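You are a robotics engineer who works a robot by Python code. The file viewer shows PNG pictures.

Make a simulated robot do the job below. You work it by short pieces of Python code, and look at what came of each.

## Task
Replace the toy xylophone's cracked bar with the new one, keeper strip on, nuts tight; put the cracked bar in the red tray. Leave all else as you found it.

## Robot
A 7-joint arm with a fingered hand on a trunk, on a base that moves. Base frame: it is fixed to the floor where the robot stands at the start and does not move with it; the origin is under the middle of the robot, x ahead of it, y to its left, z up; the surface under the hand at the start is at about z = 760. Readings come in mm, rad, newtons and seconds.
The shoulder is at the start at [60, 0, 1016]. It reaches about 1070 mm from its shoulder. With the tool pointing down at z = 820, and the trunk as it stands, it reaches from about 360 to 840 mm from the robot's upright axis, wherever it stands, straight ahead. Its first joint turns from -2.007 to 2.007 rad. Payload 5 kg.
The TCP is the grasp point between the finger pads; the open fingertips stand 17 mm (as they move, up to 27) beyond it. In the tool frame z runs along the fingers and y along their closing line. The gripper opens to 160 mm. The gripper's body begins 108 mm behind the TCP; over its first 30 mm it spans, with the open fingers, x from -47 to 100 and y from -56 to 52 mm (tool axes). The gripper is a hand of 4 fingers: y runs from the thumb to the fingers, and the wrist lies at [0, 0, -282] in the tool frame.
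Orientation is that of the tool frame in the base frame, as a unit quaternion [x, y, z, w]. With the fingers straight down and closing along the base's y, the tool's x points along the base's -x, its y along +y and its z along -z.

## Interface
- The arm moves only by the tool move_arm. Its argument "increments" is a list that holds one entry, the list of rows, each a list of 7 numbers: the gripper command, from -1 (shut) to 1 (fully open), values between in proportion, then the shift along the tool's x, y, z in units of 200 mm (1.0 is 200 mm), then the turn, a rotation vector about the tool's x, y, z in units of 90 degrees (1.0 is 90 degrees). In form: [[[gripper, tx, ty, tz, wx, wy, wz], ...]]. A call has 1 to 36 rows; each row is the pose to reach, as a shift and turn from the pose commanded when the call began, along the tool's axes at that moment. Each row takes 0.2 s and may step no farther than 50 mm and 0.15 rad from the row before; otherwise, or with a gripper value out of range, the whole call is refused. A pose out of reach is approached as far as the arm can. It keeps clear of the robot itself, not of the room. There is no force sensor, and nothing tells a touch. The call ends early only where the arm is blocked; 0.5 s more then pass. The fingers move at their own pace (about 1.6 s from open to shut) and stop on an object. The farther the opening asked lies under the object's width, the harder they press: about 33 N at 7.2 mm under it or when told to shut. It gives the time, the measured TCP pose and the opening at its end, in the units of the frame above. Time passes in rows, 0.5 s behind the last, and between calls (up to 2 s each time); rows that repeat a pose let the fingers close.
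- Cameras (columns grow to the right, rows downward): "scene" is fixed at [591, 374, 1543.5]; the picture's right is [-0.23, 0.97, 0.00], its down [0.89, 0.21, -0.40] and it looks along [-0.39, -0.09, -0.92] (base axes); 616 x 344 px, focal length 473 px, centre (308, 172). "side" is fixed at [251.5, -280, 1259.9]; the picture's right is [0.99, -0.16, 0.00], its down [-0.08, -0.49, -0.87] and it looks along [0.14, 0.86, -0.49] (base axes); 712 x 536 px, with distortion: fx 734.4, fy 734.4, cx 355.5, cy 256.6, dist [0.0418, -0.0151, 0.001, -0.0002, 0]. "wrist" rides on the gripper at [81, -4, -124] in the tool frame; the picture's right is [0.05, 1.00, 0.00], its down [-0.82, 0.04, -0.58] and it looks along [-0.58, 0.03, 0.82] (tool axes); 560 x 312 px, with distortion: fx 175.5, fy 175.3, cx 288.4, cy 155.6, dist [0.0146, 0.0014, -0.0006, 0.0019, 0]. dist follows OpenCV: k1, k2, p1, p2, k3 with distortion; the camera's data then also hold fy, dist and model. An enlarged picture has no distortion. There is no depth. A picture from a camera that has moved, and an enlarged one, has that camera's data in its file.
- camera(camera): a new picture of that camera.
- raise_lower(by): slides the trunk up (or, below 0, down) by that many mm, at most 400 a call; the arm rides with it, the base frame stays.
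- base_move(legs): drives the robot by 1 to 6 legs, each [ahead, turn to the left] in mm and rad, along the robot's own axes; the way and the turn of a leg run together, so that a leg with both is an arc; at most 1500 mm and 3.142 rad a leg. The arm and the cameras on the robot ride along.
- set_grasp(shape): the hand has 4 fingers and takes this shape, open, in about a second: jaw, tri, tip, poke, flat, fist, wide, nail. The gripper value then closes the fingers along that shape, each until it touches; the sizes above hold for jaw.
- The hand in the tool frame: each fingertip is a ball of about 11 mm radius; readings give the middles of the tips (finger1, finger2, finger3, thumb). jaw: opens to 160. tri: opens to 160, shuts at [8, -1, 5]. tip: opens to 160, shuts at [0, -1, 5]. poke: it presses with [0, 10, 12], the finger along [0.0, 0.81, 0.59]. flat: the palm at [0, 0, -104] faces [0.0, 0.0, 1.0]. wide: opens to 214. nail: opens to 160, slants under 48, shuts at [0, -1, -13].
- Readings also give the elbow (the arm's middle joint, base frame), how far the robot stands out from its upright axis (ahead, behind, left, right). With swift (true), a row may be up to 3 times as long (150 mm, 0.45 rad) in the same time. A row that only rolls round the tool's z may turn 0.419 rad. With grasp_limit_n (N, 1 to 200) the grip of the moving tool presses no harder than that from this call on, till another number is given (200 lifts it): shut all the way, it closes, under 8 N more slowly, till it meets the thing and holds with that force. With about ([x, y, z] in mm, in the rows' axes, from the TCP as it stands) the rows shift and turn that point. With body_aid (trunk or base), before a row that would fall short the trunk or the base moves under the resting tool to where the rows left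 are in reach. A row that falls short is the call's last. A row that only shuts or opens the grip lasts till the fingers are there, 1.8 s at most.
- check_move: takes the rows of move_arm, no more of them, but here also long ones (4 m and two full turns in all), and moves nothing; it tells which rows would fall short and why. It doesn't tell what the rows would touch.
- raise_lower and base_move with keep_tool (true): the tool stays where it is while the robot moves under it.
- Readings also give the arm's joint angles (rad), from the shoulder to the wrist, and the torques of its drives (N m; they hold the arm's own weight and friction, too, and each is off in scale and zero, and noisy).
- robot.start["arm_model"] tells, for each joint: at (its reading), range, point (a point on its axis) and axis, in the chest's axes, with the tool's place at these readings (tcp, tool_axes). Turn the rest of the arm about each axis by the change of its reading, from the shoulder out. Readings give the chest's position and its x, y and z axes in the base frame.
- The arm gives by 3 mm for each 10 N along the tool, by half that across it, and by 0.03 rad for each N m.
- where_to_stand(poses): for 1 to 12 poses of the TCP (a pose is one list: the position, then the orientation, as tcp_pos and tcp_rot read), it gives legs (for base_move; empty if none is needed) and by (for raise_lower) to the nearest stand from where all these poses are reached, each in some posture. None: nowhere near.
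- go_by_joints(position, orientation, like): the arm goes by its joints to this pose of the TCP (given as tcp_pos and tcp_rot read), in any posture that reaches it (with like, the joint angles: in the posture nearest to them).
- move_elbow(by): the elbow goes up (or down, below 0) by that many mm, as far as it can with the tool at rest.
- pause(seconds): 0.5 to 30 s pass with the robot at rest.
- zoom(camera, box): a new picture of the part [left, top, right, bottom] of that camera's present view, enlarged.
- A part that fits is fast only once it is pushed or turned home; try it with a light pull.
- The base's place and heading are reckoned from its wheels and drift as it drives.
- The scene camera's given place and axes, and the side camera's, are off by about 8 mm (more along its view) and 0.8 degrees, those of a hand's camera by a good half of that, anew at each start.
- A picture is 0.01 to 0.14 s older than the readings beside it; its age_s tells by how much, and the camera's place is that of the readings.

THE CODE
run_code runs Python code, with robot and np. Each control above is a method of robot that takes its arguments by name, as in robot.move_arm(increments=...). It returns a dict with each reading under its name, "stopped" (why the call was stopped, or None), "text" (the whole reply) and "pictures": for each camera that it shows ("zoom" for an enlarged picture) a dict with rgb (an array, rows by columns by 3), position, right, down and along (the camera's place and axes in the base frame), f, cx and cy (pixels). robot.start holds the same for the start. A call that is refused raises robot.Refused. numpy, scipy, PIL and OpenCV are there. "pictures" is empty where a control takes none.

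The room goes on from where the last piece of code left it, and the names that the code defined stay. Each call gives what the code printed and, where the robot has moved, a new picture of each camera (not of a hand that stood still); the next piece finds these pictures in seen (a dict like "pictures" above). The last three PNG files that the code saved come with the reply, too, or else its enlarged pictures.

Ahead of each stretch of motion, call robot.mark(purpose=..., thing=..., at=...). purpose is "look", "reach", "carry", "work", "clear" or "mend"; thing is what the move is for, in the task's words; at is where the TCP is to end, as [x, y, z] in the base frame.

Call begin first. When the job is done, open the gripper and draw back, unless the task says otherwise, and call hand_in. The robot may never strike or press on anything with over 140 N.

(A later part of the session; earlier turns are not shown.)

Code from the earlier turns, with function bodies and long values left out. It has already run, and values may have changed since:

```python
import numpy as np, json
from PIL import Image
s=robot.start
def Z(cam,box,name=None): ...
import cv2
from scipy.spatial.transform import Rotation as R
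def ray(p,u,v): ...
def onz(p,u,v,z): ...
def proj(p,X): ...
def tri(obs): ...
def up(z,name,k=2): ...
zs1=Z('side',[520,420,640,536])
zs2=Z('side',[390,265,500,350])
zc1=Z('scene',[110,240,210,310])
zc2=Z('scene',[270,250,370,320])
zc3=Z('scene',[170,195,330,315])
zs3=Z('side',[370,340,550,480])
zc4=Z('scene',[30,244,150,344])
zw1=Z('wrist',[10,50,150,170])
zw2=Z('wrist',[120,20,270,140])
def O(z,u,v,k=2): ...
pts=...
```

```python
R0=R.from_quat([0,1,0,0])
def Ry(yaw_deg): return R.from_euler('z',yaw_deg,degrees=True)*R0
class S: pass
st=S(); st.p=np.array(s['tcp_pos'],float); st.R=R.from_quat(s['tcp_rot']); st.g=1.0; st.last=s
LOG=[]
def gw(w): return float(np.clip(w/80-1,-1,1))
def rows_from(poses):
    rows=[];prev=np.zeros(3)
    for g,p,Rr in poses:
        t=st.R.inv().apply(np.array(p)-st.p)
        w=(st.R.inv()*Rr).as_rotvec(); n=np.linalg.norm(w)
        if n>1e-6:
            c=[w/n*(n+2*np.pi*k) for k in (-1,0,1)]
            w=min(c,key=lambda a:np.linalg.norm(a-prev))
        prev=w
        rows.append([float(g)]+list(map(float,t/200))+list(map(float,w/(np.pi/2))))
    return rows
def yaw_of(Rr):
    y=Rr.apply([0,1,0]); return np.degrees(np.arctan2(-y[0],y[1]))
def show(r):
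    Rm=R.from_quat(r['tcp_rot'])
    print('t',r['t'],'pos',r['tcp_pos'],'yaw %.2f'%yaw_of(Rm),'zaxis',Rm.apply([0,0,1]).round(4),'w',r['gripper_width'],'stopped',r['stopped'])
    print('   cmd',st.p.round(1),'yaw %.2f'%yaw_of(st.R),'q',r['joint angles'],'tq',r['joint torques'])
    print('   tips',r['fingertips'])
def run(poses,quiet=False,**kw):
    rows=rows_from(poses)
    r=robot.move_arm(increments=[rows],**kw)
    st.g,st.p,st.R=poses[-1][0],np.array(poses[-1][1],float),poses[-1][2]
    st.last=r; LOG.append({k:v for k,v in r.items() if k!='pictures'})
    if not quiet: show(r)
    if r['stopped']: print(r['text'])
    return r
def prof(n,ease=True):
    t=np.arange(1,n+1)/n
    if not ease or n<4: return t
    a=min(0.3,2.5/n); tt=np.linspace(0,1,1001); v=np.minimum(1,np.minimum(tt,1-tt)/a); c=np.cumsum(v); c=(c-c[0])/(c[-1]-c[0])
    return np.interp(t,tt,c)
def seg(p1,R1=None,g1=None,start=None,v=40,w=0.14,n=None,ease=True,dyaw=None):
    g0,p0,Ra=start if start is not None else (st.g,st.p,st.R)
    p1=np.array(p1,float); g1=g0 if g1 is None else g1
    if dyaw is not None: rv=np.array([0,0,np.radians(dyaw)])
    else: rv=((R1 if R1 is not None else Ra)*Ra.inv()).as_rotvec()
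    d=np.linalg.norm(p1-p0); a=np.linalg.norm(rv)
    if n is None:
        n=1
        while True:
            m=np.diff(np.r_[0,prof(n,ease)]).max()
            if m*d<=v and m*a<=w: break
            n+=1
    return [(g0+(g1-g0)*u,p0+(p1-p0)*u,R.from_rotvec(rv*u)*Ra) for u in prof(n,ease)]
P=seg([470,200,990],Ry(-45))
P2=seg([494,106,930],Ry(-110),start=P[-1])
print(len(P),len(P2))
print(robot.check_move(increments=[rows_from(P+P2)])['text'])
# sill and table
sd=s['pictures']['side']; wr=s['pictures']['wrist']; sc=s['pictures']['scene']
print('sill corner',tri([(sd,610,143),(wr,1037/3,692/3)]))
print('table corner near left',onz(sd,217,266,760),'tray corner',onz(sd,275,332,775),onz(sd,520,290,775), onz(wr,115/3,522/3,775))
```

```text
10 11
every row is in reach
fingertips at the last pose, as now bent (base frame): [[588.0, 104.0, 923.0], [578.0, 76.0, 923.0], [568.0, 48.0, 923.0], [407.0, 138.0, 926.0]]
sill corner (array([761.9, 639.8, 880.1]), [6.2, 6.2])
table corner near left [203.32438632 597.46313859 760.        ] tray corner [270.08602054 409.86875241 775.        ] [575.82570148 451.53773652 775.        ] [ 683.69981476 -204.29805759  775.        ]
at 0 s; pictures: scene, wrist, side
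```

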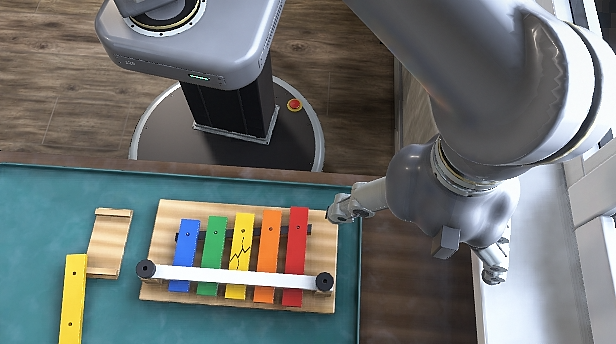

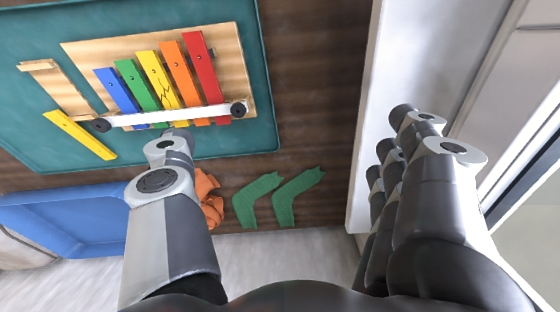

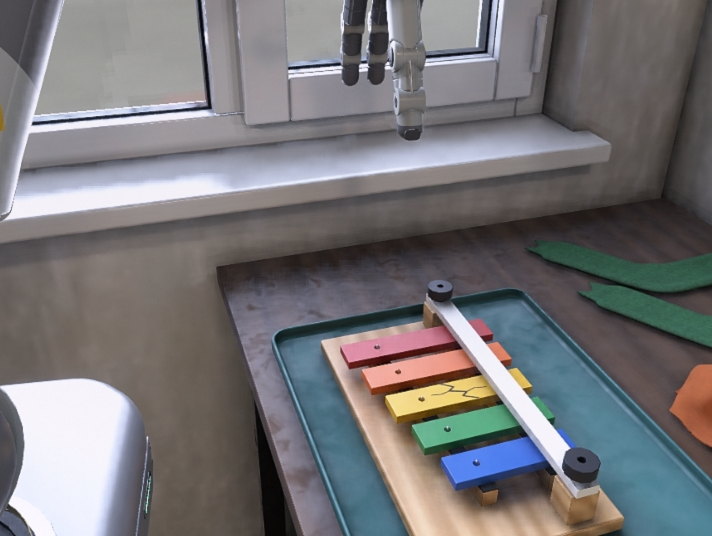

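```python
SIZE={'wrist':(560,312),'scene':(616,344),'side':(712,536)}
def tiles(cam,box,k=4):
    W,H=SIZE[cam]; w,h=W/k,H/k
    l,t,r_,b=max(0,box[0]),max(0,box[1]),min(W,box[2]),min(H,box[3])
    nx=max(1,int(np.ceil((r_-l-w)/(w*0.9)))+1); ny=max(1,int(np.ceil((b-t-h)/(h*0.9)))+1)
    xs=np.linspace(l,max(l,r_-w),nx); ys=np.linspace(t,max(t,b-h),ny)
    out=[]
    for y in ys:
        for x in xs:
            x=min(x,W-w); y=min(y,H-h)
            out.append(robot.zoom(camera=cam,box=[float(x),float(y),float(x+w),float(y+h)])['pictures']['zoom'])
    return out
def mosaic(ts):
    f=np.median([t['f'] for t in ts])
    x0=min(-t['cx']*f/t['f'] for t in ts); y0=min(-t['cy']*f/t['f'] for t in ts)
    x1=max((t['rgb'].shape[1]-t['cx'])*f/t['f'] for t in ts); y1=max((t['rgb'].shape[0]-t['cy'])*f/t['f'] for t in ts)
    W,H=int(x1-x0)+1,int(y1-y0)+1
    acc=np.zeros((H,W,3),np.float32); ws=np.zeros((H,W),np.float32)
    for t in ts:
        k=f/t['f']; M=np.array([[k,0,(0.5-t['cx'])*k-x0-0.5],[0,k,(0.5-t['cy'])*k-y0-0.5]])
        h,w=t['rgb'].shape[:2]
        wt=(np.minimum(np.minimum(np.arange(w)+1,w-np.arange(w))[None,:],np.minimum(np.arange(h)+1,h-np.arange(h))[:,None]).astype(np.float32))
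        a=cv2.warpAffine(t['rgb'].astype(np.float32),M,(W,H),flags=cv2.INTER_CUBIC,borderMode=cv2.BORDER_REPLICATE); m=cv2.warpAffine(wt,M,(W,H))
        acc+=a*m[...,None]; ws+=m
    p={k:ts[0][k] for k in ('position','right','down','along')}
    p.update(f=f,cx=-x0,cy=-y0,rgb=np.clip(acc/np.maximum(ws,1e-6)[...,None],0,255).astype(np.uint8))
    return p
def M(cam,box,k=4,name=None):
    ts=tiles(cam,box,k); p=mosaic(ts); p['cam']=cam; p['read']={a:b for a,b in st.last.items() if a not in('pictures','text','arm_model')}
    p['poss']=np.array([t['position'] for t in ts])
    if name: Image.fromarray(p['rgb']).save(name)
    return p
V={}
V['sc0']=M('scene',[40,185,365,344],5)
V['sd0']=M('side',[305,270,640,536],4)
V['w0']=M('wrist',[10,15,270,170],5)
for k,p in V.items(): print(k,p['rgb'].shape,p['f'],p['cx'],p['cy'],p['poss'].std(0))
Image.fromarray(V['w0']['rgb']).save('a.png')
```

```text
sc0 (796, 1626, 3) 2362.8 1340.0 -65.0 [0. 0. 0.]
sd0 (1067, 1341, 3) 2952.6000000000004 202.8074839411345 -51.90568193410181 [0.00000000e+00 0.00000000e+00 2.27373675e-13]
w0 (770, 1274, 3) 878.5 1364.1918485675308 697.1623545362106 [0.00000000e+00 0.00000000e+00 2.27373675e-13]
at 0 s; pictures: a.png
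```

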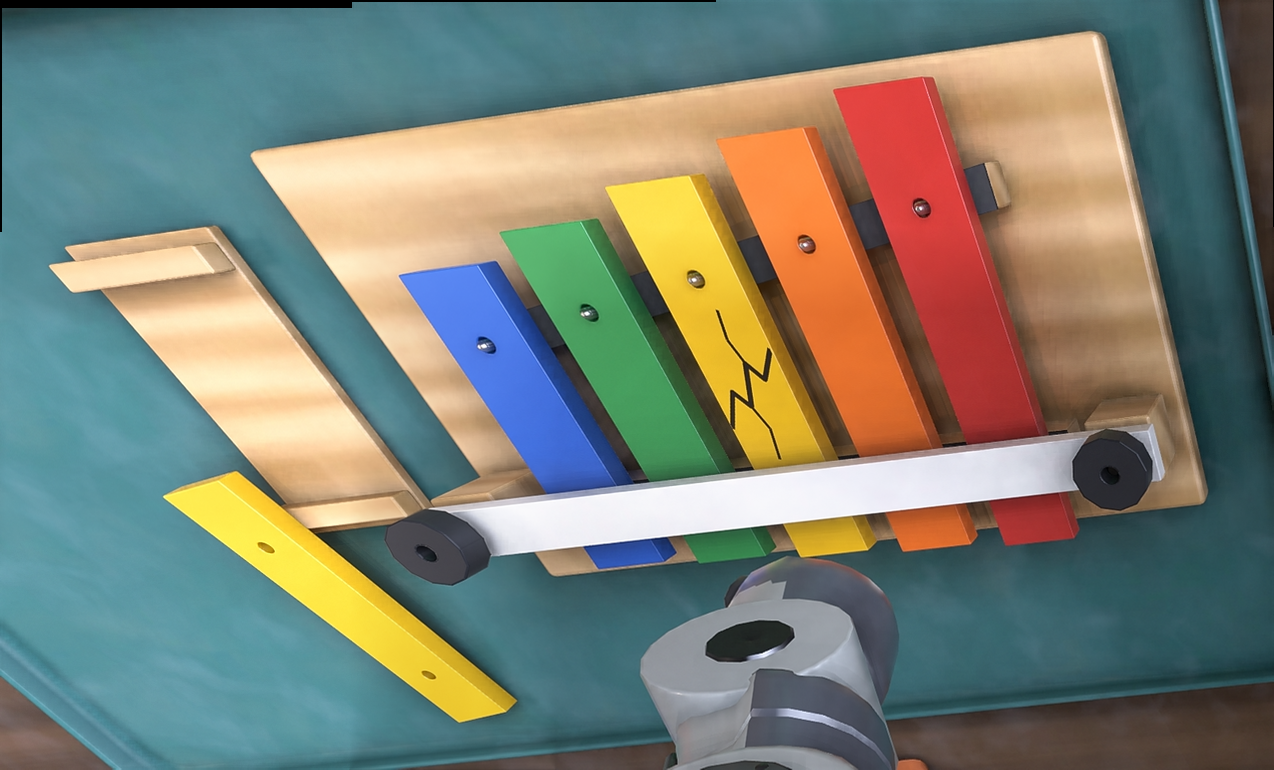

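```python
robot.mark(purpose='reach',thing='right nut',at=[494,106,836])
r=robot.set_grasp(shape='tip'); show(r)
r=run(seg([465,200,960],Ry(-70),g1=gw(120)))
```

```text
t 0.9 pos [406.4, 464.6, 1025.9] yaw -0.00 zaxis [ 0.     0.002 -1.   ] w 159.7 stopped None
   cmd [ 406.4  464.6 1025.9] yaw -0.00 q [-0.749, 0.412, 0.253, 1.395, -0.581, 1.609, -1.045] tq [-0.39, -34.97, 1.49, -15.65, 0.1, -0.05, -0.05]
   tips [[29.8, 122.2, -12.2], [0.1, 90.1, 6.8], [-30.2, 121.6, -11.8], [-0.4, -92.2, 3.3]]
t 3.8 pos [464.7, 200.2, 959.5] yaw -69.96 zaxis [-7.0e-04 -4.4e-03 -1.0e+00] w 116.2 stopped None
   cmd [465. 200. 960.] yaw -70.00 q [-0.483, 0.126, -0.024, 1.943, -0.351, 1.264, -0.243] tq [0.33, -23.76, -0.89, -15.07, 0.08, -0.24, -0.06]
   tips [[29.5, 125.3, -14.0], [0.4, 70.3, 5.9], [-29.6, 124.2, -14.1], [-0.1, -71.5, 4.0]]
at 4 s; pictures: scene, wrist, side
```

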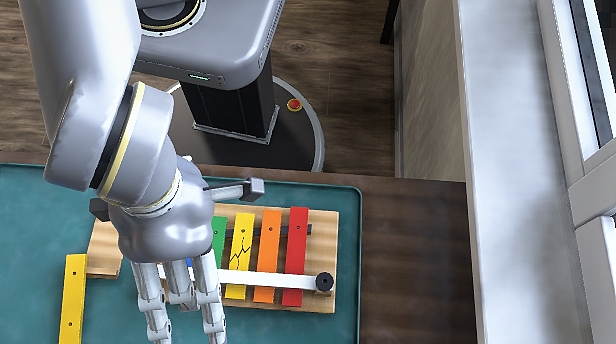

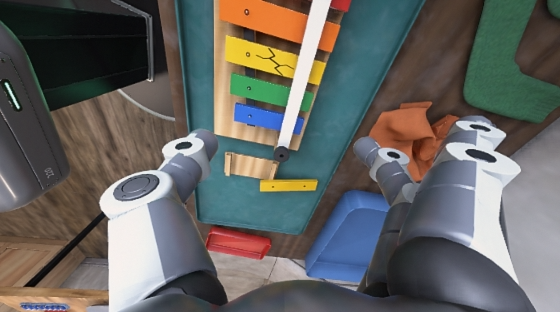

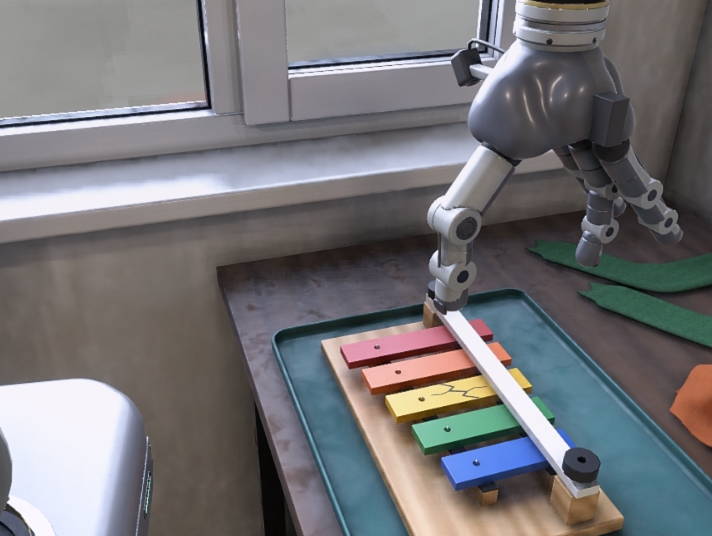

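```python
V['w1']=M('wrist',[205,0,360,200],6,'a.png')
V['w1b']=M('wrist',[185,205,300,280],6,'b.png')
V['sd1']=M('side',[410,170,700,330],4,'c.png')
print(V['w1']['rgb'].shape)
```

```text
(1193, 931, 3)
at 4 s; pictures: a.png, b.png, c.png
```

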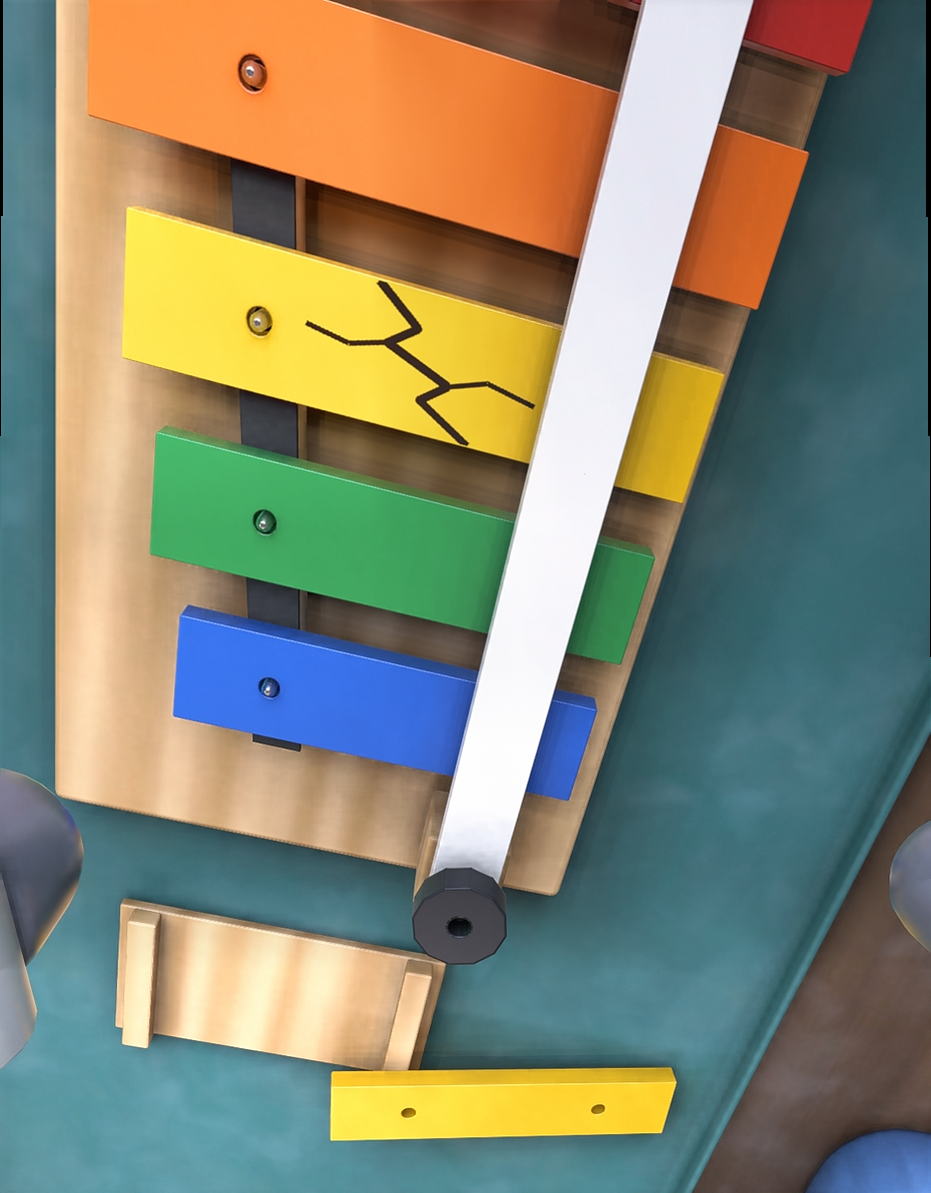

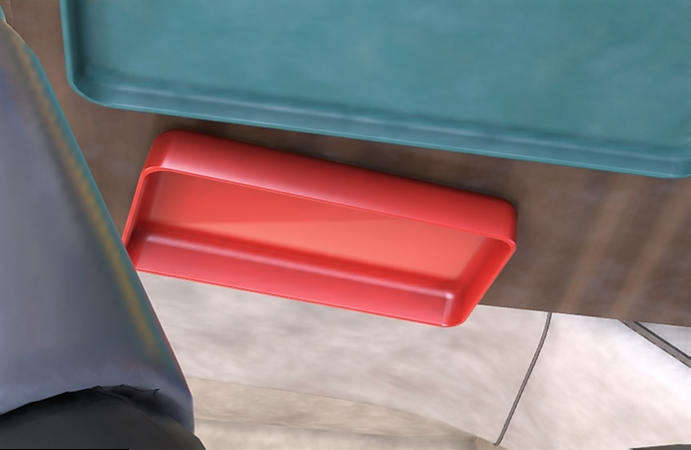

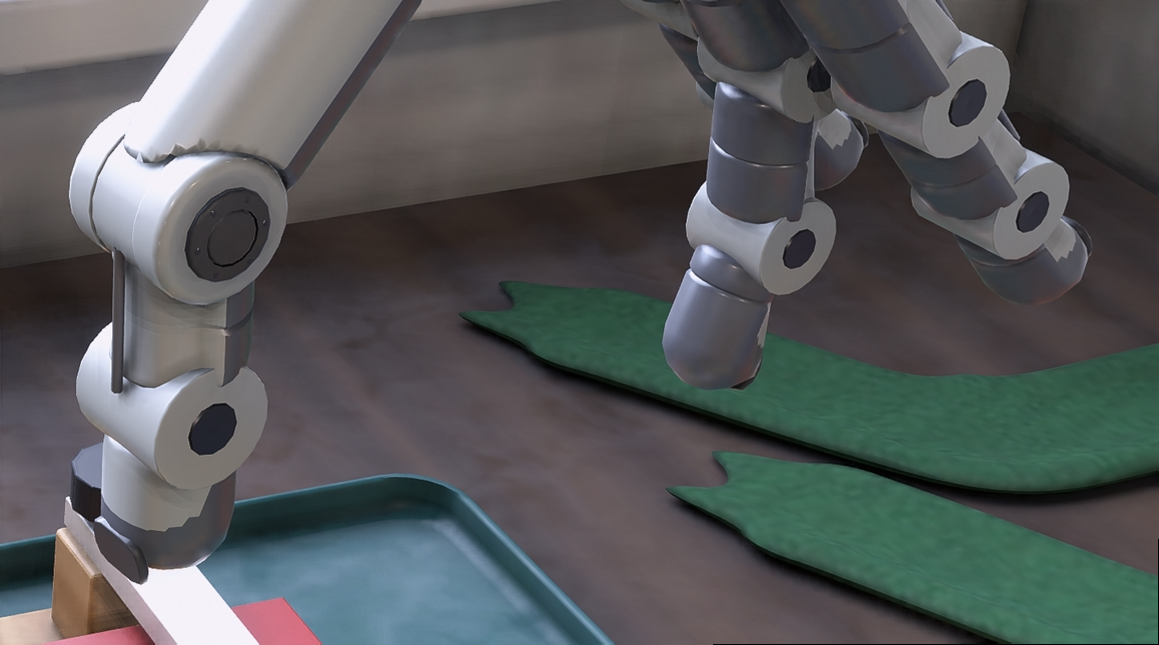

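```python
from scipy.optimize import least_squares
from scipy import ndimage as ndi
WM=np.array([[0.05,1.0,0],[-0.82,0.04,-0.58],[-0.58,0.03,0.82]])
def camR(p): 
    A=np.array([p['right'],p['down'],p['along']],float).T
    U,_,Vt=np.linalg.svd(A); return U@Vt
def corr(p,*ds):
    Rc=camR(p); o=np.array(p['position'],float)
    for d in ds:
        o=o+Rc@d[:3]; Rc=Rc@R.from_rotvec(d[3:]).as_matrix()
    q=dict(p); q.update(position=o,right=Rc[:,0],down=Rc[:,1],along=Rc[:,2]); return q
def projN(p,X):
    c=(np.atleast_2d(X)-p['position'])@np.array([p['right'],p['down'],p['along']]).T
    return c[:,:2]/c[:,2:3]*p['f']+np.array([p['cx'],p['cy']])
# model parameters
mp=dict(x=435.,y=236.,z=811.,yaw=0.16,w=30.,pitch=44.4,L=137.,dL=9.,su=38.,sv=0.,sz=13.,sw=20.,syaw=0.,sL=296.,
        nRu=38.,nRv=-135.,nLu=38.,nLv=135.,nz=29.5,hu=38.)
for i in range(5): mp['du%d'%i]=0.;mp['dv%d'%i]=0.;mp['dy%d'%i]=0.
def W_(m,u,v,w=0.):
    c,s_=np.cos(m['yaw']),np.sin(m['yaw']); return np.array([m['x']+c*u-s_*v,m['y']+s_*u+c*v,m['z']+w])
def mpts(m):
    P={}
    for i,n in enumerate('BGYOR'):
        L=m['L']+(i-2)*m['dL']; a=m['dy%d'%i]
        for nm,uu,vv in (('nR',-L/2,-m['w']/2),('nL',-L/2,m['w']/2),('fR',L/2,-m['w']/2),('fL',L/2,m['w']/2)):
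            P[n+nm]=W_(m,m['du%d'%i]+uu-a*vv,(i-2)*m['pitch']+m['dv%d'%i]+vv+a*uu)
    for nm,uu,vv in (('nR',-1,-1),('nL',-1,1),('fR',1,-1),('fL',1,1)):
        P['S'+nm]=W_(m,m['su']+uu*m['sw']/2-m['syaw']*vv*m['sL']/2,m['sv']+vv*m['sL']/2,m['sz'])
    P['nutR']=W_(m,m['nRu'],m['nRv'],m['nz']);P['nutL']=W_(m,m['nLu'],m['nLv'],m['nz'])
    return P
for nm,z,cam in (('zs1',zs1,'side'),('zs2',zs2,'side'),('zs3',zs3,'side'),('zc1',zc1,'scene'),('zc2',zc2,'scene'),('zc3',zc3,'scene'),('zc4',zc4,'scene'),('zw1',zw1,'wrist'),('zw2',zw2,'wrist')):
    z['cam']=cam; V[nm]=z
    if cam=='wrist': z['grp']='w0'
V['w0']['grp']='w0';V['w1']['grp']='w1';V['w1b']['grp']='w1'
PO=[]
def addp(view,k,d):
    for n,(u,v) in d.items(): PO.append((view,n,np.array([u/k,v/k])))
addp('zs3',2,dict(OnR=(33,372),OfR=(1110,146),OfL=(1004,16),YnL=(139,434),YnR=(228,591),YfL=(1149,215),YfR=(1267,356),GnL=(342,659),GnR=(442,833),GfL=(1311,435),BnL=(566,907)))
addp('zs1',2,dict(nutR=(733,371),SnR=(692,657),SfR=(895,603),BfL=(544,84)))
addp('zs2',2,dict(nutL=(655,266),SnL=(476,363),RfL=(1161,679),RfR=(1323,870),OfL=(1379,973)))
addp('zc1',2,dict(nutR=(469,277))); addp('zc2',2,dict(nutL=(662,307),SfL=(743,399))); addp('zw1',3,dict(nutR=(732,596)))
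addp('zc3',2,dict(BnR=(223,136),BnL=(326,142),BfR=(148,547),BfL=(261,554),GnR=(381,119),GnL=(484,126),GfR=(309,569),GfL=(421,576),YnR=(539,101),YnL=(641,108),YfR=(472,589),YfL=(585,596),OnR=(695,85),OnL=(797,91),OfR=(636,610),OfL=(749,617),RnR=(850,66),RnL=(952,73),RfR=(800,632),RfL=(911,639)))
addp('zw2',3,dict(nutL=(1170,708),BnR=(54,394),BnL=(178,375),BfR=(365,853),BfL=(467,844),GnR=(212,326),GnL=(339,308),GfR=(524,846),GfL=(628,835),YnR=(377,256),YnL=(511,237),YfR=(683,837),YfL=(787,826),OnR=(552,182),OnL=(689,162),OfR=(843,828),OfL=(949,818),RnR=(736,102),RnL=(876,82),RfR=(1004,818),RfL=(1111,807)))
addp('w1',1,dict(OnR=(89,116),OfR=(757,309),OfL=(808,154),YnL=(127,210),YnR=(123,357),YfL=(724,375),YfR=(682,502),GnL=(156,433),GnR=(150,553),GfL=(654,557),GfR=(620,663),BnL=(181,616),BnR=(174,716),BfL=(596,710),BfR=(569,800),nutR=(459,927)))
EO=[]  # edge observations (view,A,B,pixels)
CAL={'scene':np.zeros(6),'side':np.zeros(6),'wrist':np.zeros(6)}
def C(p):
    if isinstance(p,str): p=V[p]
    ds=[CAL[p['cam']]]
    if p['cam']=='wrist' and p.get('grp') in CAL: ds.append(CAL[p['grp']])
    return corr(p,*ds)
def BA(verbose=True):
    keys=list(mp); 
    for v in set([o[0] for o in PO]+[o[0] for o in EO]):
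        if V[v]['cam']=='wrist': CAL.setdefault(V[v]['grp'],np.zeros(6))
    ck=list(CAL)
    x0=np.r_[[mp[k] for k in keys],np.concatenate([CAL[k] for k in ck])]
    sig={'scene':[6,6,10,.012,.012,.012],'side':[6,6,10,.012,.012,.012],'wrist':[3.5,3.5,5,.007,.007,.007]}
    m0=dict(mp)
    def f(x,det=False):
        m=dict(zip(keys,x)); 
        for i,k in enumerate(ck): CAL[k]=x[len(keys)+6*i:len(keys)+6*i+6]
        P=mpts(m); cs={}; res=[]; tag=[]
        for v,n,uv in PO:
            if v not in cs: cs[v]=C(v)
            res.append((projN(cs[v],P[n])[0]-uv)/1.0); tag.append(v)
        for v,A,B,uv in EO:
            if v not in cs: cs[v]=C(v)
            a,b=projN(cs[v],np.array([P[A],P[B]])); d=(b-a)/np.linalg.norm(b-a)
            res.append(((uv-a)@np.array([-d[1],d[0]]))/(0.5*np.sqrt(max(1,len(uv)/3)))); tag.append(v+'e')
        if det: return res,tag
        for k in ck: res.append(CAL[k]/np.array(sig.get(k,[.35,.35,.35,.0015,.0015,.0015])))
        for i in range(5): res.append(np.array([m['du%d'%i]/0.3,m['dv%d'%i]/0.3,m['dy%d'%i]/0.004]))
        res.append(np.array([(m[k]-m0[k])/50 for k in keys]))
        return np.concatenate(res)
    sol=least_squares(f,x0,loss='soft_l1',f_scale=2.0,x_scale='jac'); f(sol.x)
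    mp.update(zip(keys,sol.x))
    if verbose:
        cov=np.linalg.inv(sol.jac.T@sol.jac); sd_=np.sqrt(np.diag(cov))
        print({k:(round(mp[k],3 if 'yaw' in k else 2),round(float(sd_[i]),2)) for i,k in enumerate(keys) if k[:2] not in('du','dv','dy')})
        for k in ck: print(k,CAL[k][:3].round(2),np.degrees(CAL[k][3:]).round(2))
        res,tag=f(sol.x,True)
        print({t:round(float(np.sqrt(np.mean(np.concatenate([r for r,g in zip(res,tag) if g==t])**2))),2) for t in dict.fromkeys(tag)})
        P=mpts(mp); print('nutR',P['nutR'].round(2),'nutL',P['nutL'].round(2))
np.set_printoptions(suppress=True,legacy='1.25')
BA()
```

```text
{'x': (430.67, 1.77), 'y': (235.66, 1.33), 'z': (807.49, 4.67), 'yaw': (0.175, 0.01), 'w': (29.29, 0.28), 'pitch': (43.83, 0.41), 'L': (136.97, 1.22), 'dL': (10.97, 0.12), 'su': (38.41, 0.51), 'sv': (-0.45, 0.35), 'sz': (12.99, 0.36), 'sw': (19.72, 0.29), 'syaw': (-0.012, 0.0), 'sL': (296.17, 2.69), 'nRu': (37.06, 0.62), 'nRv': (-134.76, 1.24), 'nLu': (40.05, 0.63), 'nLv': (134.05, 1.24), 'nz': (29.13, 0.33), 'hu': (38.0, 50.0)}
scene [ 0.81 -0.8   1.31] [ 0.54  0.48 -0.59]
side [-3.32  3.86  0.07] [-0.02 -0.04 -0.53]
wrist [-2.36  1.8  -0.38] [0.48 0.43 0.26]
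w0 [-0.01 -0.05  0.13] [ 0.05  0.05 -0.01]
w1 [-0.01  0.07 -0.13] [-0.03 -0.03  0.02]
{'zs3': 0.38, 'zs1': 0.48, 'zs2': 0.31, 'zc1': 0.41, 'zc2': 0.25, 'zw1': 0.43, 'zc3': 0.51, 'zw2': 0.42, 'w1': 0.46}
nutR [490.64 109.41 836.62] nutL [446.75 374.63 836.62]
at 4 s; pictures: none, as the robot has not moved
```

```python
r=run(seg([484,130,905],dyaw=-95,g1=gw(80)))
V['w2']=M('wrist',[130,0,430,230],5,'a.png'); V['w2']['grp']='w2'
```

```text
t 7.3 pos [484.1, 128.9, 904.7] yaw -165.18 zaxis [-0.0017 -0.0022 -1.    ] w 79.6 stopped None
   cmd [484. 130. 905.] yaw -165.00 q [-0.492, 0.175, -0.209, 2.044, -0.251, 1.087, 1.278] tq [-0.27, -25.43, -0.53, -13.78, -0.11, 0.05, -0.07]
   tips [[29.5, 125.3, -14.0], [0.0, 49.8, 6.1], [-29.3, 124.2, -14.3], [-0.4, -52.6, 3.6]]
at 7 s; pictures: scene, wrist, side, a.png
```

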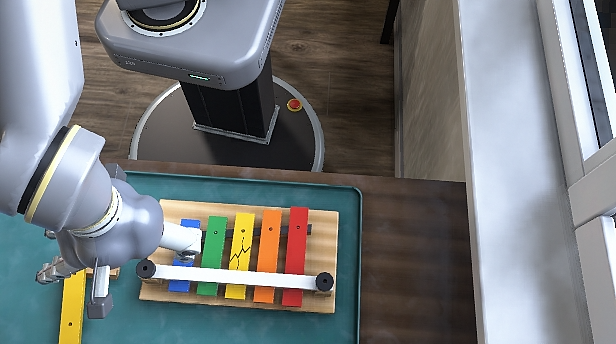

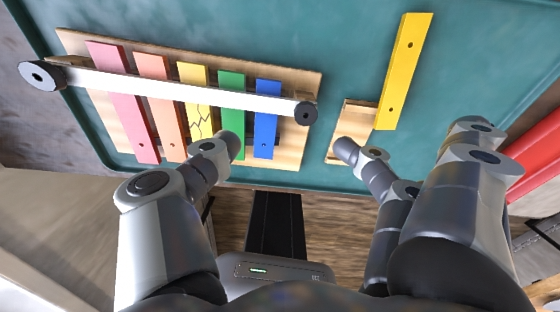

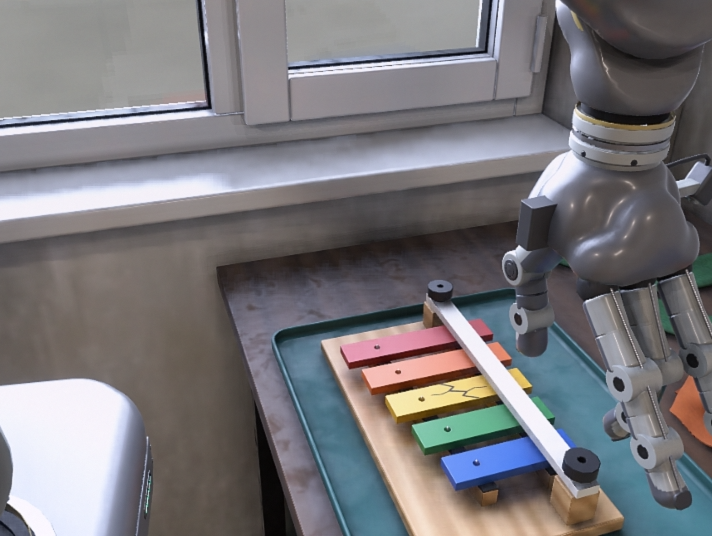

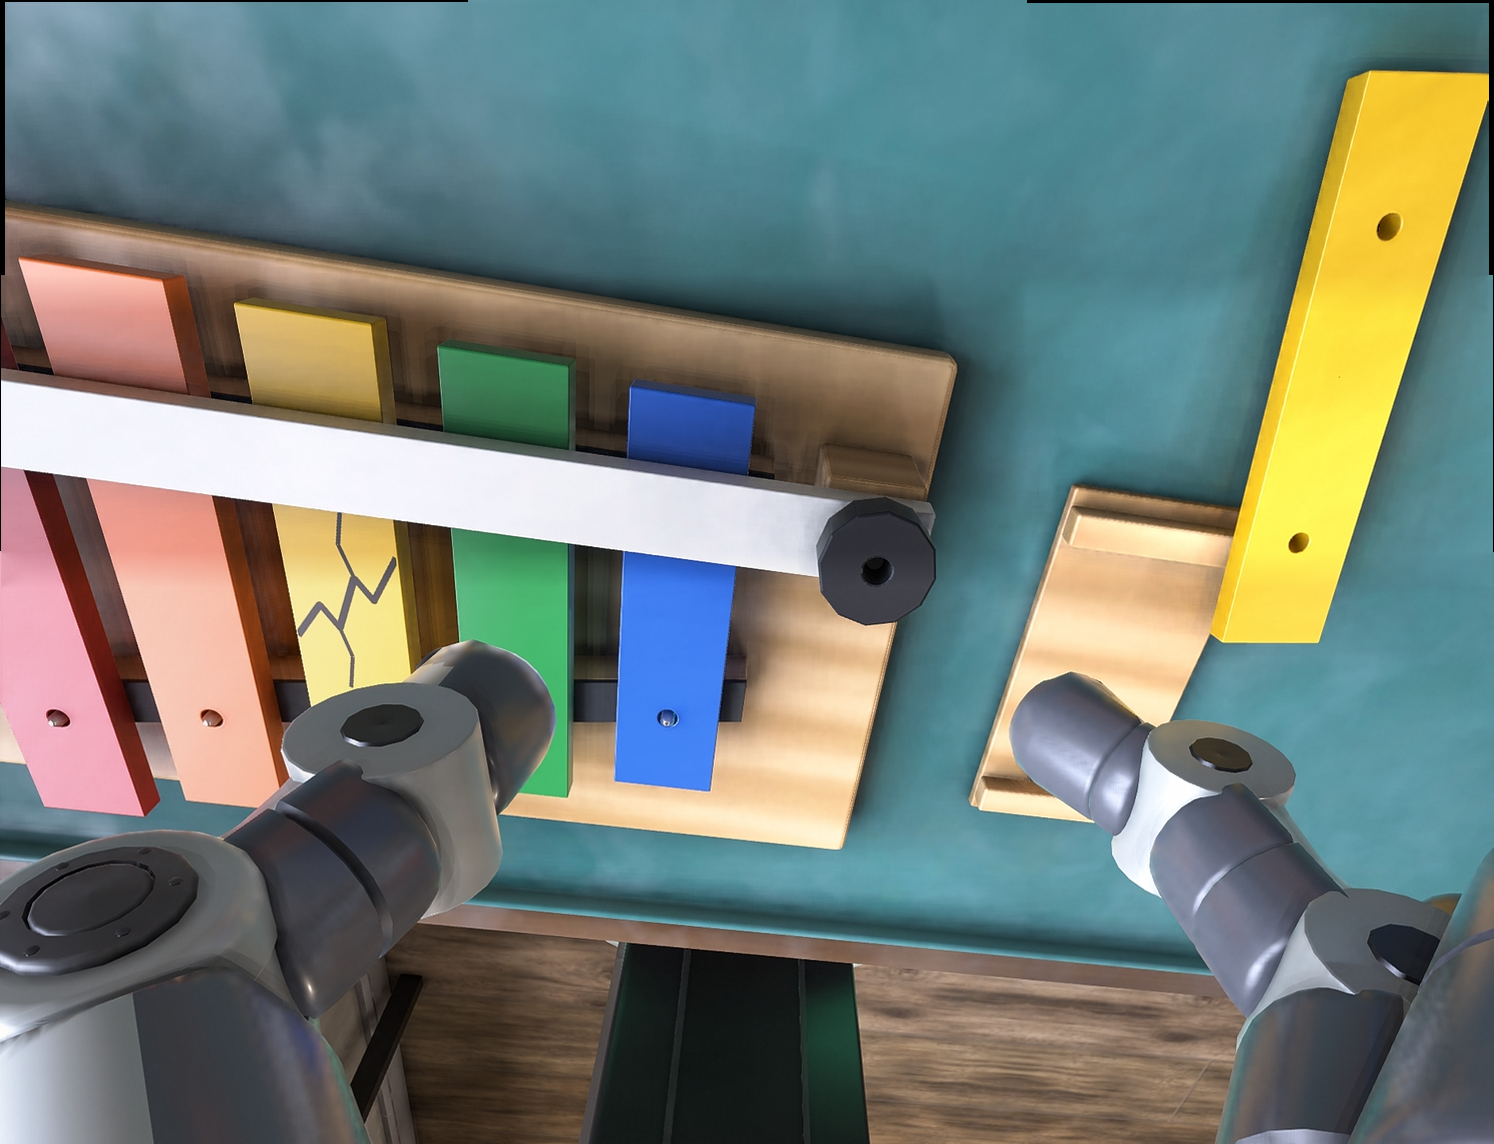

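```python
print(V['w2']['rgb'].shape)
addp('w2',1,dict(OfL=(20,259),OfR=(164,279),YfL=(234,305),YfR=(371,323),GfL=(438,347),GfR=(569,364),BfL=(630,387),BfR=(754,404),BnL=(615,781),BnR=(710,791),GnR=(567,797),OnL=(186,800),RnL=(45,807),RnR=(143,816),nutR=(877,570),SfR=(935,513)))
BA()
FP={'new_h1':[('zc4',508/2,202/2),('w0',265,547),('w1',408,1112),('w2',1298,543)],
'new_h2':[('zc4',479/2,552/2),('w0',428,674),('w1',598,1109),('w2',1390,226)],
'new_nR':[('zc4',455/2,75/2),('w0',163,497),('w1',331,1140),('w2',1319,642)],
'new_nL':[('zc4',585/2,69/2),('w0',216,479),('w1',331,1086),('w2',1223,642)],
'new_fL':[('w0',504,713),('w1',677,1081),('w2',1369,71)],
'new_fR':[('w0',461,722),('w1',663,1133)],
'new_nLb':[('w0',236,471),('w1',332,1072),('w2',1211,633)],
'new_fLb':[('w0',517,703),('w1',674,1067),('w2',1348,80)],
'rest_rail_far_fL':[('zc4',795/2,212/2),('w1',432,976),('w2',1081,514)],
'rest_rail_far_nL':[('zc4',801/2,172/2),('w1',408,973),('w2',1071,544)],
'rest_fL':[('zc4',806/2,241/2),('w1',445,965),('w2',1074,488)],
'rest_nL':[('w0',211,227),('w1',121,903),('w2',974,805)],
'rail_near_nL':[('w0',193,246),('w1',131,921)],
'rail_near_fL':[('w0',211,273),('w1',155,925)],
'rail_near_nR':[('w0',49,265),('w1',123,1044)],
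'rail_near_fR':[('w0',73,293),('w1',148,1047)],
'board_fR':[('zs1',1110/2,895/2),('zc1',413/2,577/2),('w1',556,893),('w2',955,362)],
'board_nR':[('w0',252,153),('w1',57,795),('w2',841,848)],
'holeY':[('zs3',417/2,457/2),('zc3',577/2,205/2),('w1',259,321)],
}
def T(obs): return tri([(C(v),u,w) for v,u,w in obs])
for k,o in FP.items(): print(k,T(o))
```

```text
(1144, 1494, 3)
{'x': (432.32, 0.5), 'y': (236.58, 0.41), 'z': (806.47, 3.64), 'yaw': (0.179, 0.0), 'w': (29.41, 0.13), 'pitch': (43.98, 0.18), 'L': (137.3, 0.48), 'dL': (10.97, 0.07), 'su': (38.56, 0.36), 'sv': (-0.47, 0.27), 'sz': (13.04, 0.23), 'sw': (19.84, 0.24), 'syaw': (-0.011, 0.0), 'sL': (297.14, 1.11), 'nRu': (37.22, 0.52), 'nRv': (-135.21, 0.53), 'nLu': (40.02, 0.54), 'nLv': (134.42, 0.56), 'nz': (29.26, 0.21), 'hu': (38.0, 50.0)}
scene [ 1.41 -1.13 -0.6 ] [ 0.42  0.45 -0.86]
side [ 1.07  3.84 -1.05] [-0.03 -0.33 -0.64]
wrist [-1.59  1.51 -0.13] [0.46 0.72 0.15]
w0 [-0.13  0.12  0.01] [ 0.   -0.04 -0.09]
w1 [ 0.07 -0.01 -0.37] [ 0. -0. -0.]
w2 [ 0.05 -0.09  0.36] [0.01 0.08 0.11]
{'zs3': 0.33, 'zs1': 0.51, 'zs2': 0.34, 'zc1': 0.36, 'zc2': 0.22, 'zw1': 0.22, 'zc3': 0.48, 'zw2': 0.44, 'w1': 0.51, 'w2': 0.75}
nutR [493.06 110.17 835.73] nutL [447.73 375.98 835.73]
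new_h1 (array([520.6, -14.9, 784.8]), [0.2, 0.2, 0.8, 0.5])
new_h2 (array([594.5,   6.9, 774.1]), [0.4, 0.2, 0.7, 0.5])
new_nR (array([496.7, -37.6, 788.9]), [0.3, 0.2, 0.8, 0.6])
new_nL (array([487.6,  -9.4, 788.9]), [0.5, 0.5, 0.7, 0.6])
new_fL (array([618.6,  31.1, 771.9]), [0.6, 1.0, 0.4])
new_fR (array([629.4,   0.4, 768. ]), [0.3, 0.3])
new_nLb (array([486.9,  -9.5, 781. ]), [0.1, 0.6, 0.5])
new_fLb (array([618. ,  31.2, 763.7]), [0.2, 1.0, 0.9])
rest_rail_far_fL (array([506.5,  45.8, 775.7]), [0.6, 0.6, 0.8])
rest_rail_far_nL (array([497.6,  44.2, 776.5]), [0.6, 0.6, 0.5])
rest_fL (array([511.2,  47.9, 768.4]), [0.4, 0.1, 0.3])
rest_nL (array([393.7,  25.6, 766.1]), [0.3, 0.6, 0.8])
rail_near_nL (array([399.4,  28. , 777.1]), [0.7, 0.7])
rail_near_fL (array([407.9,  32.4, 780.6]), [0.7, 0.7])
rail_near_nR (array([409. , -30.5, 776.9]), [0.5, 0.5])
rail_near_fR (array([418.3, -26.3, 779.1]), [0.5, 0.5])
board_fR (array([532.7,  98.5, 778.9]), [0.5, 0.5, 0.7, 0.7])
board_nR (array([367.1,  69.2, 777.5]), [0.3, 0.2, 0.1])
holeY (array([394.3, 230. , 806.7]), [0.1, 0.1, 0.2])
at 7 s; pictures: none, as the robot has not moved
```

```python
def toolpose(rd): return np.array(rd['tcp_pos'],float),R.from_quat(rd['tcp_rot'])
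def tips_w(rd):
    p,Rm=toolpose(rd); return p+Rm.apply(np.array(rd['fingertips']))
def sphere_outline(p,X,r,n=72):
    d=X-p['position']; D=np.linalg.norm(d); d/=D; a=np.cross(d,[0,0,1.]); a/=np.linalg.norm(a); b=np.cross(d,a)
    rr=r*np.sqrt(1-(r/D)**2); c=X-d*r*r/D; t=np.linspace(0,2*np.pi,n)
    return projN(p,c+rr*(np.cos(t)[:,None]*a+np.sin(t)[:,None]*b))
def draw(img,pts,col=(255,0,255),closed=False,dots=False):
    q=np.round((np.array(pts)-0.5)*16).astype(np.int32)
    if dots:
        for a in q: cv2.circle(img,tuple(map(int,a)),20,col,-1,cv2.LINE_AA,4)
    else: cv2.polylines(img,[q],closed,col,1,cv2.LINE_AA,4)
def overlay_tips(p,name,crop=None):
    c=C(p); img=p['rgb'].copy()
    for X in tips_w(p['read']): draw(img,sphere_outline(c,X,11),dots=True)
    im=Image.fromarray(img)
    if crop: im=im.crop(crop)
    im.save(name)
overlay_tips(V['w2'],'a.png',(350,600,1250,900))
overlay_tips(V['sd1'],'b.png')
V['sd2']=M('side',[500,290,700,520],4); overlay_tips(V['sd2'],'c.png')
```

```text
at 7 s; pictures: a.png, b.png, c.png
```

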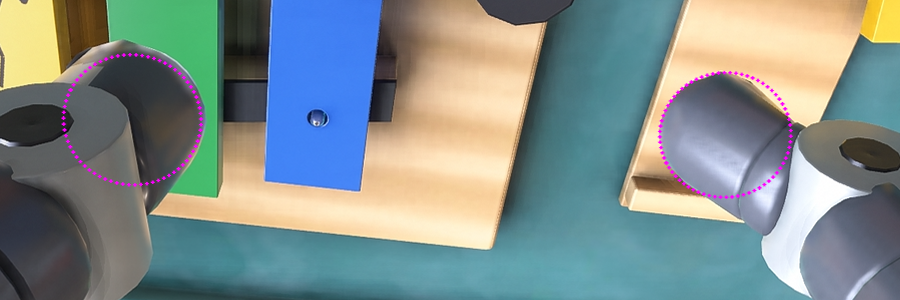

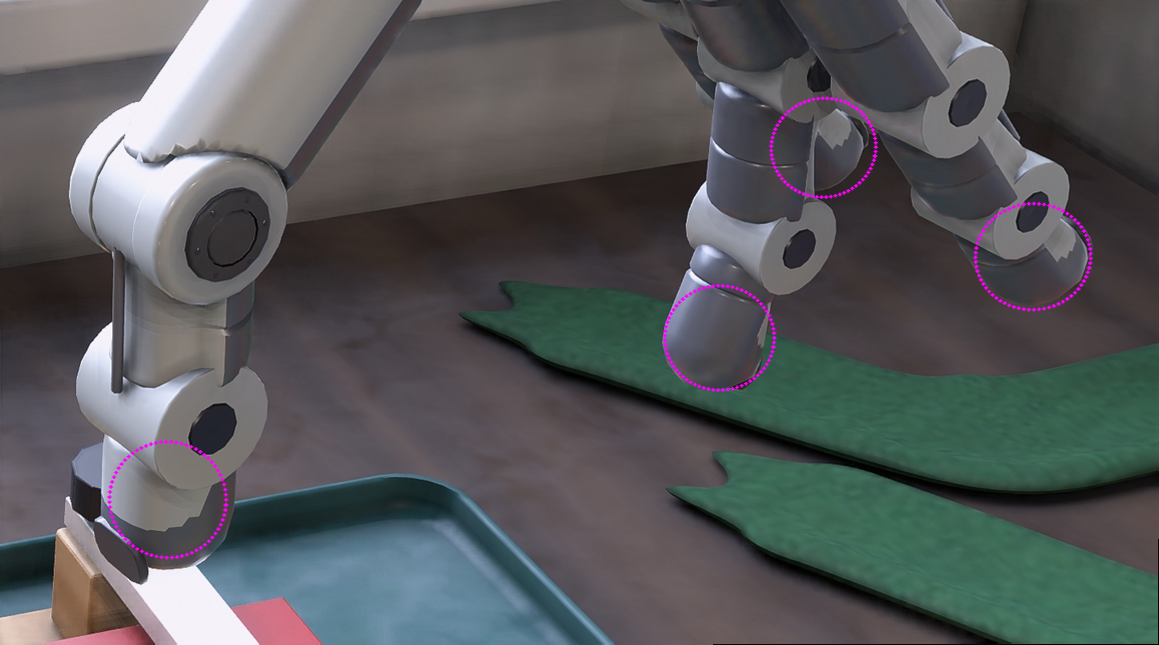

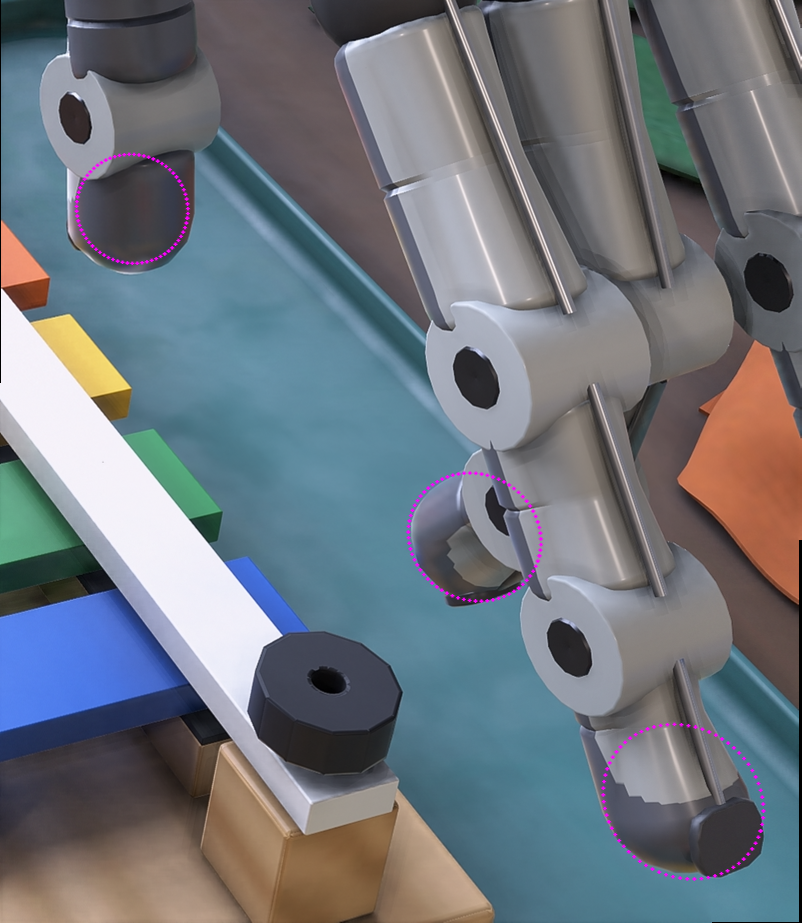

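```python
def vert(c,top_uv,ztop,bot_uv):
    X=onz(c,*top_uv,ztop); o,d=ray(c,*bot_uv)
    t=((X-o)[:2]@d[:2])/(d[:2]@d[:2]); return X.round(1),round(ztop-(o+t*d)[2],2)
c=C('zs1'); zt=mp['z']
print('nut',vert(c,(744/2,494/2),zt+mp['nz'],(722/2,589/2)),vert(c,(827/2,489/2),zt+mp['nz'],(806/2,584/2)),vert(c,(656/2,463/2),zt+mp['nz'],(635/2,559/2)))
print('strip',vert(c,(692/2,657/2),zt+mp['sz'],(679/2,728/2)))
print('bar',vert(C('zs3'),(228/2,591/2),zt,(226/2,647/2)))
print('board',vert(c,(1114/2,900/2),778.9,(1097/2,1000/2)))
N=mpts(mp)['nutR']
for uv in [(744,494),(827,489),(656,463),(585,410),(562,347),(583,293),(639,261),(722,258),(806,281),(873,333),(904,399),(889,455)]:
    X=onz(c,uv[0]/2,uv[1]/2,N[2]); print(round(np.linalg.norm(X-N),2),round(np.degrees(np.arctan2(*(X-N)[1::-1])),1),end=' | ')
print(); print('hole',np.linalg.norm(onz(c,691/2,366/2,N[2])-onz(c,774/2,377/2,N[2])))
sdc=corr(sd,CAL['side']); scc=corr(sc,CAL['scene']); wrc=corr(wr,CAL['wrist'])
print('tray rim',[onz(sdc,u,v,772).round() for u,v in[(520,290),(600,370),(712,480),(275,332),(345,536)]])
print('tray floor far',[onz(sdc,u,v,762).round() for u,v in[(515,303),(600,390),(700,490)]])
c=C('w1b'); print('red tray rim',[onz(c,u,v,790).round() for u,v in[(148,168),(517,240),(455,325),(120,268)]],'bottom',[onz(c,u,v,760).round() for u,v in[(165,130),(512,203)]])
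print('green tray right rim',[onz(c,u,v,772).round() for u,v in[(80,100),(680,177)]])
```

```text
nut (array([488.3,  96.9, 835.7]), 10.89) (array([495.3,  96.5, 835.7]), 10.84) (array([482.5, 101.2, 835.7]), 11.02)
strip (array([485.6,  95. , 819.5]), 8.23)
bar (array([367.3, 210.3, 806.5]), 8.59)
board (array([532.6,  98.5, 778.9]), 12.24)
14.06 -109.8 | 13.87 -80.7 | 13.83 -139.7 | 14.24 -170.2 | 13.93 160.2 | 13.73 130.2 | 13.67 101.0 | 13.55 70.2 | 13.97 40.8 | 13.85 10.5 | 13.87 -21.3 | 14.05 -50.5 | 
hole 6.759851738098657
tray rim [array([573., 453., 772.]), array([602., 289., 772.]), array([631., 132., 772.]), array([267., 405., 772.]), array([307., 117., 772.])]
tray floor far [array([563., 440., 762.]), array([595., 270., 762.]), array([622., 131., 762.])]
red tray rim [array([ 415., -258.,  790.]), array([ 604., -251.,  790.]), array([ 603., -352.,  790.]), array([ 417., -360.,  790.])] bottom [array([ 416., -273.,  760.]), array([ 606., -269.,  760.])]
green tray right rim [array([ 374., -244.,  772.]), array([ 672., -192.,  772.])]
at 7 s; pictures: none, as the robot has not moved
```

```python
r=run(seg([493.0,110.8,862],dyaw=-79.7,g1=gw(44)))
V['w3']=M('wrist',[150,30,520,220],5,'a.png'); V['w3']['grp']='w3'
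print(V['w3']['rgb'].shape)
```

```text
t 10.4 pos [491.7, 112.6, 862.2] yaw 115.16 zaxis [ 0.0023 -0.0038 -1.    ] w 44.5 stopped None
   cmd [493.  110.8 862. ] yaw 115.30 q [-0.609, 0.26, -0.396, 2.077, -0.126, 0.965, 2.583] tq [-0.46, -25.47, -1.68, -12.28, -0.1, 0.02, -0.09]
   tips [[30.4, 123.2, -13.9], [0.3, 32.0, 6.8], [-30.2, 121.9, -11.6], [0.0, -35.3, 4.5]]
(948, 1826, 3)
at 10 s; pictures: scene, wrist, side, a.png
```

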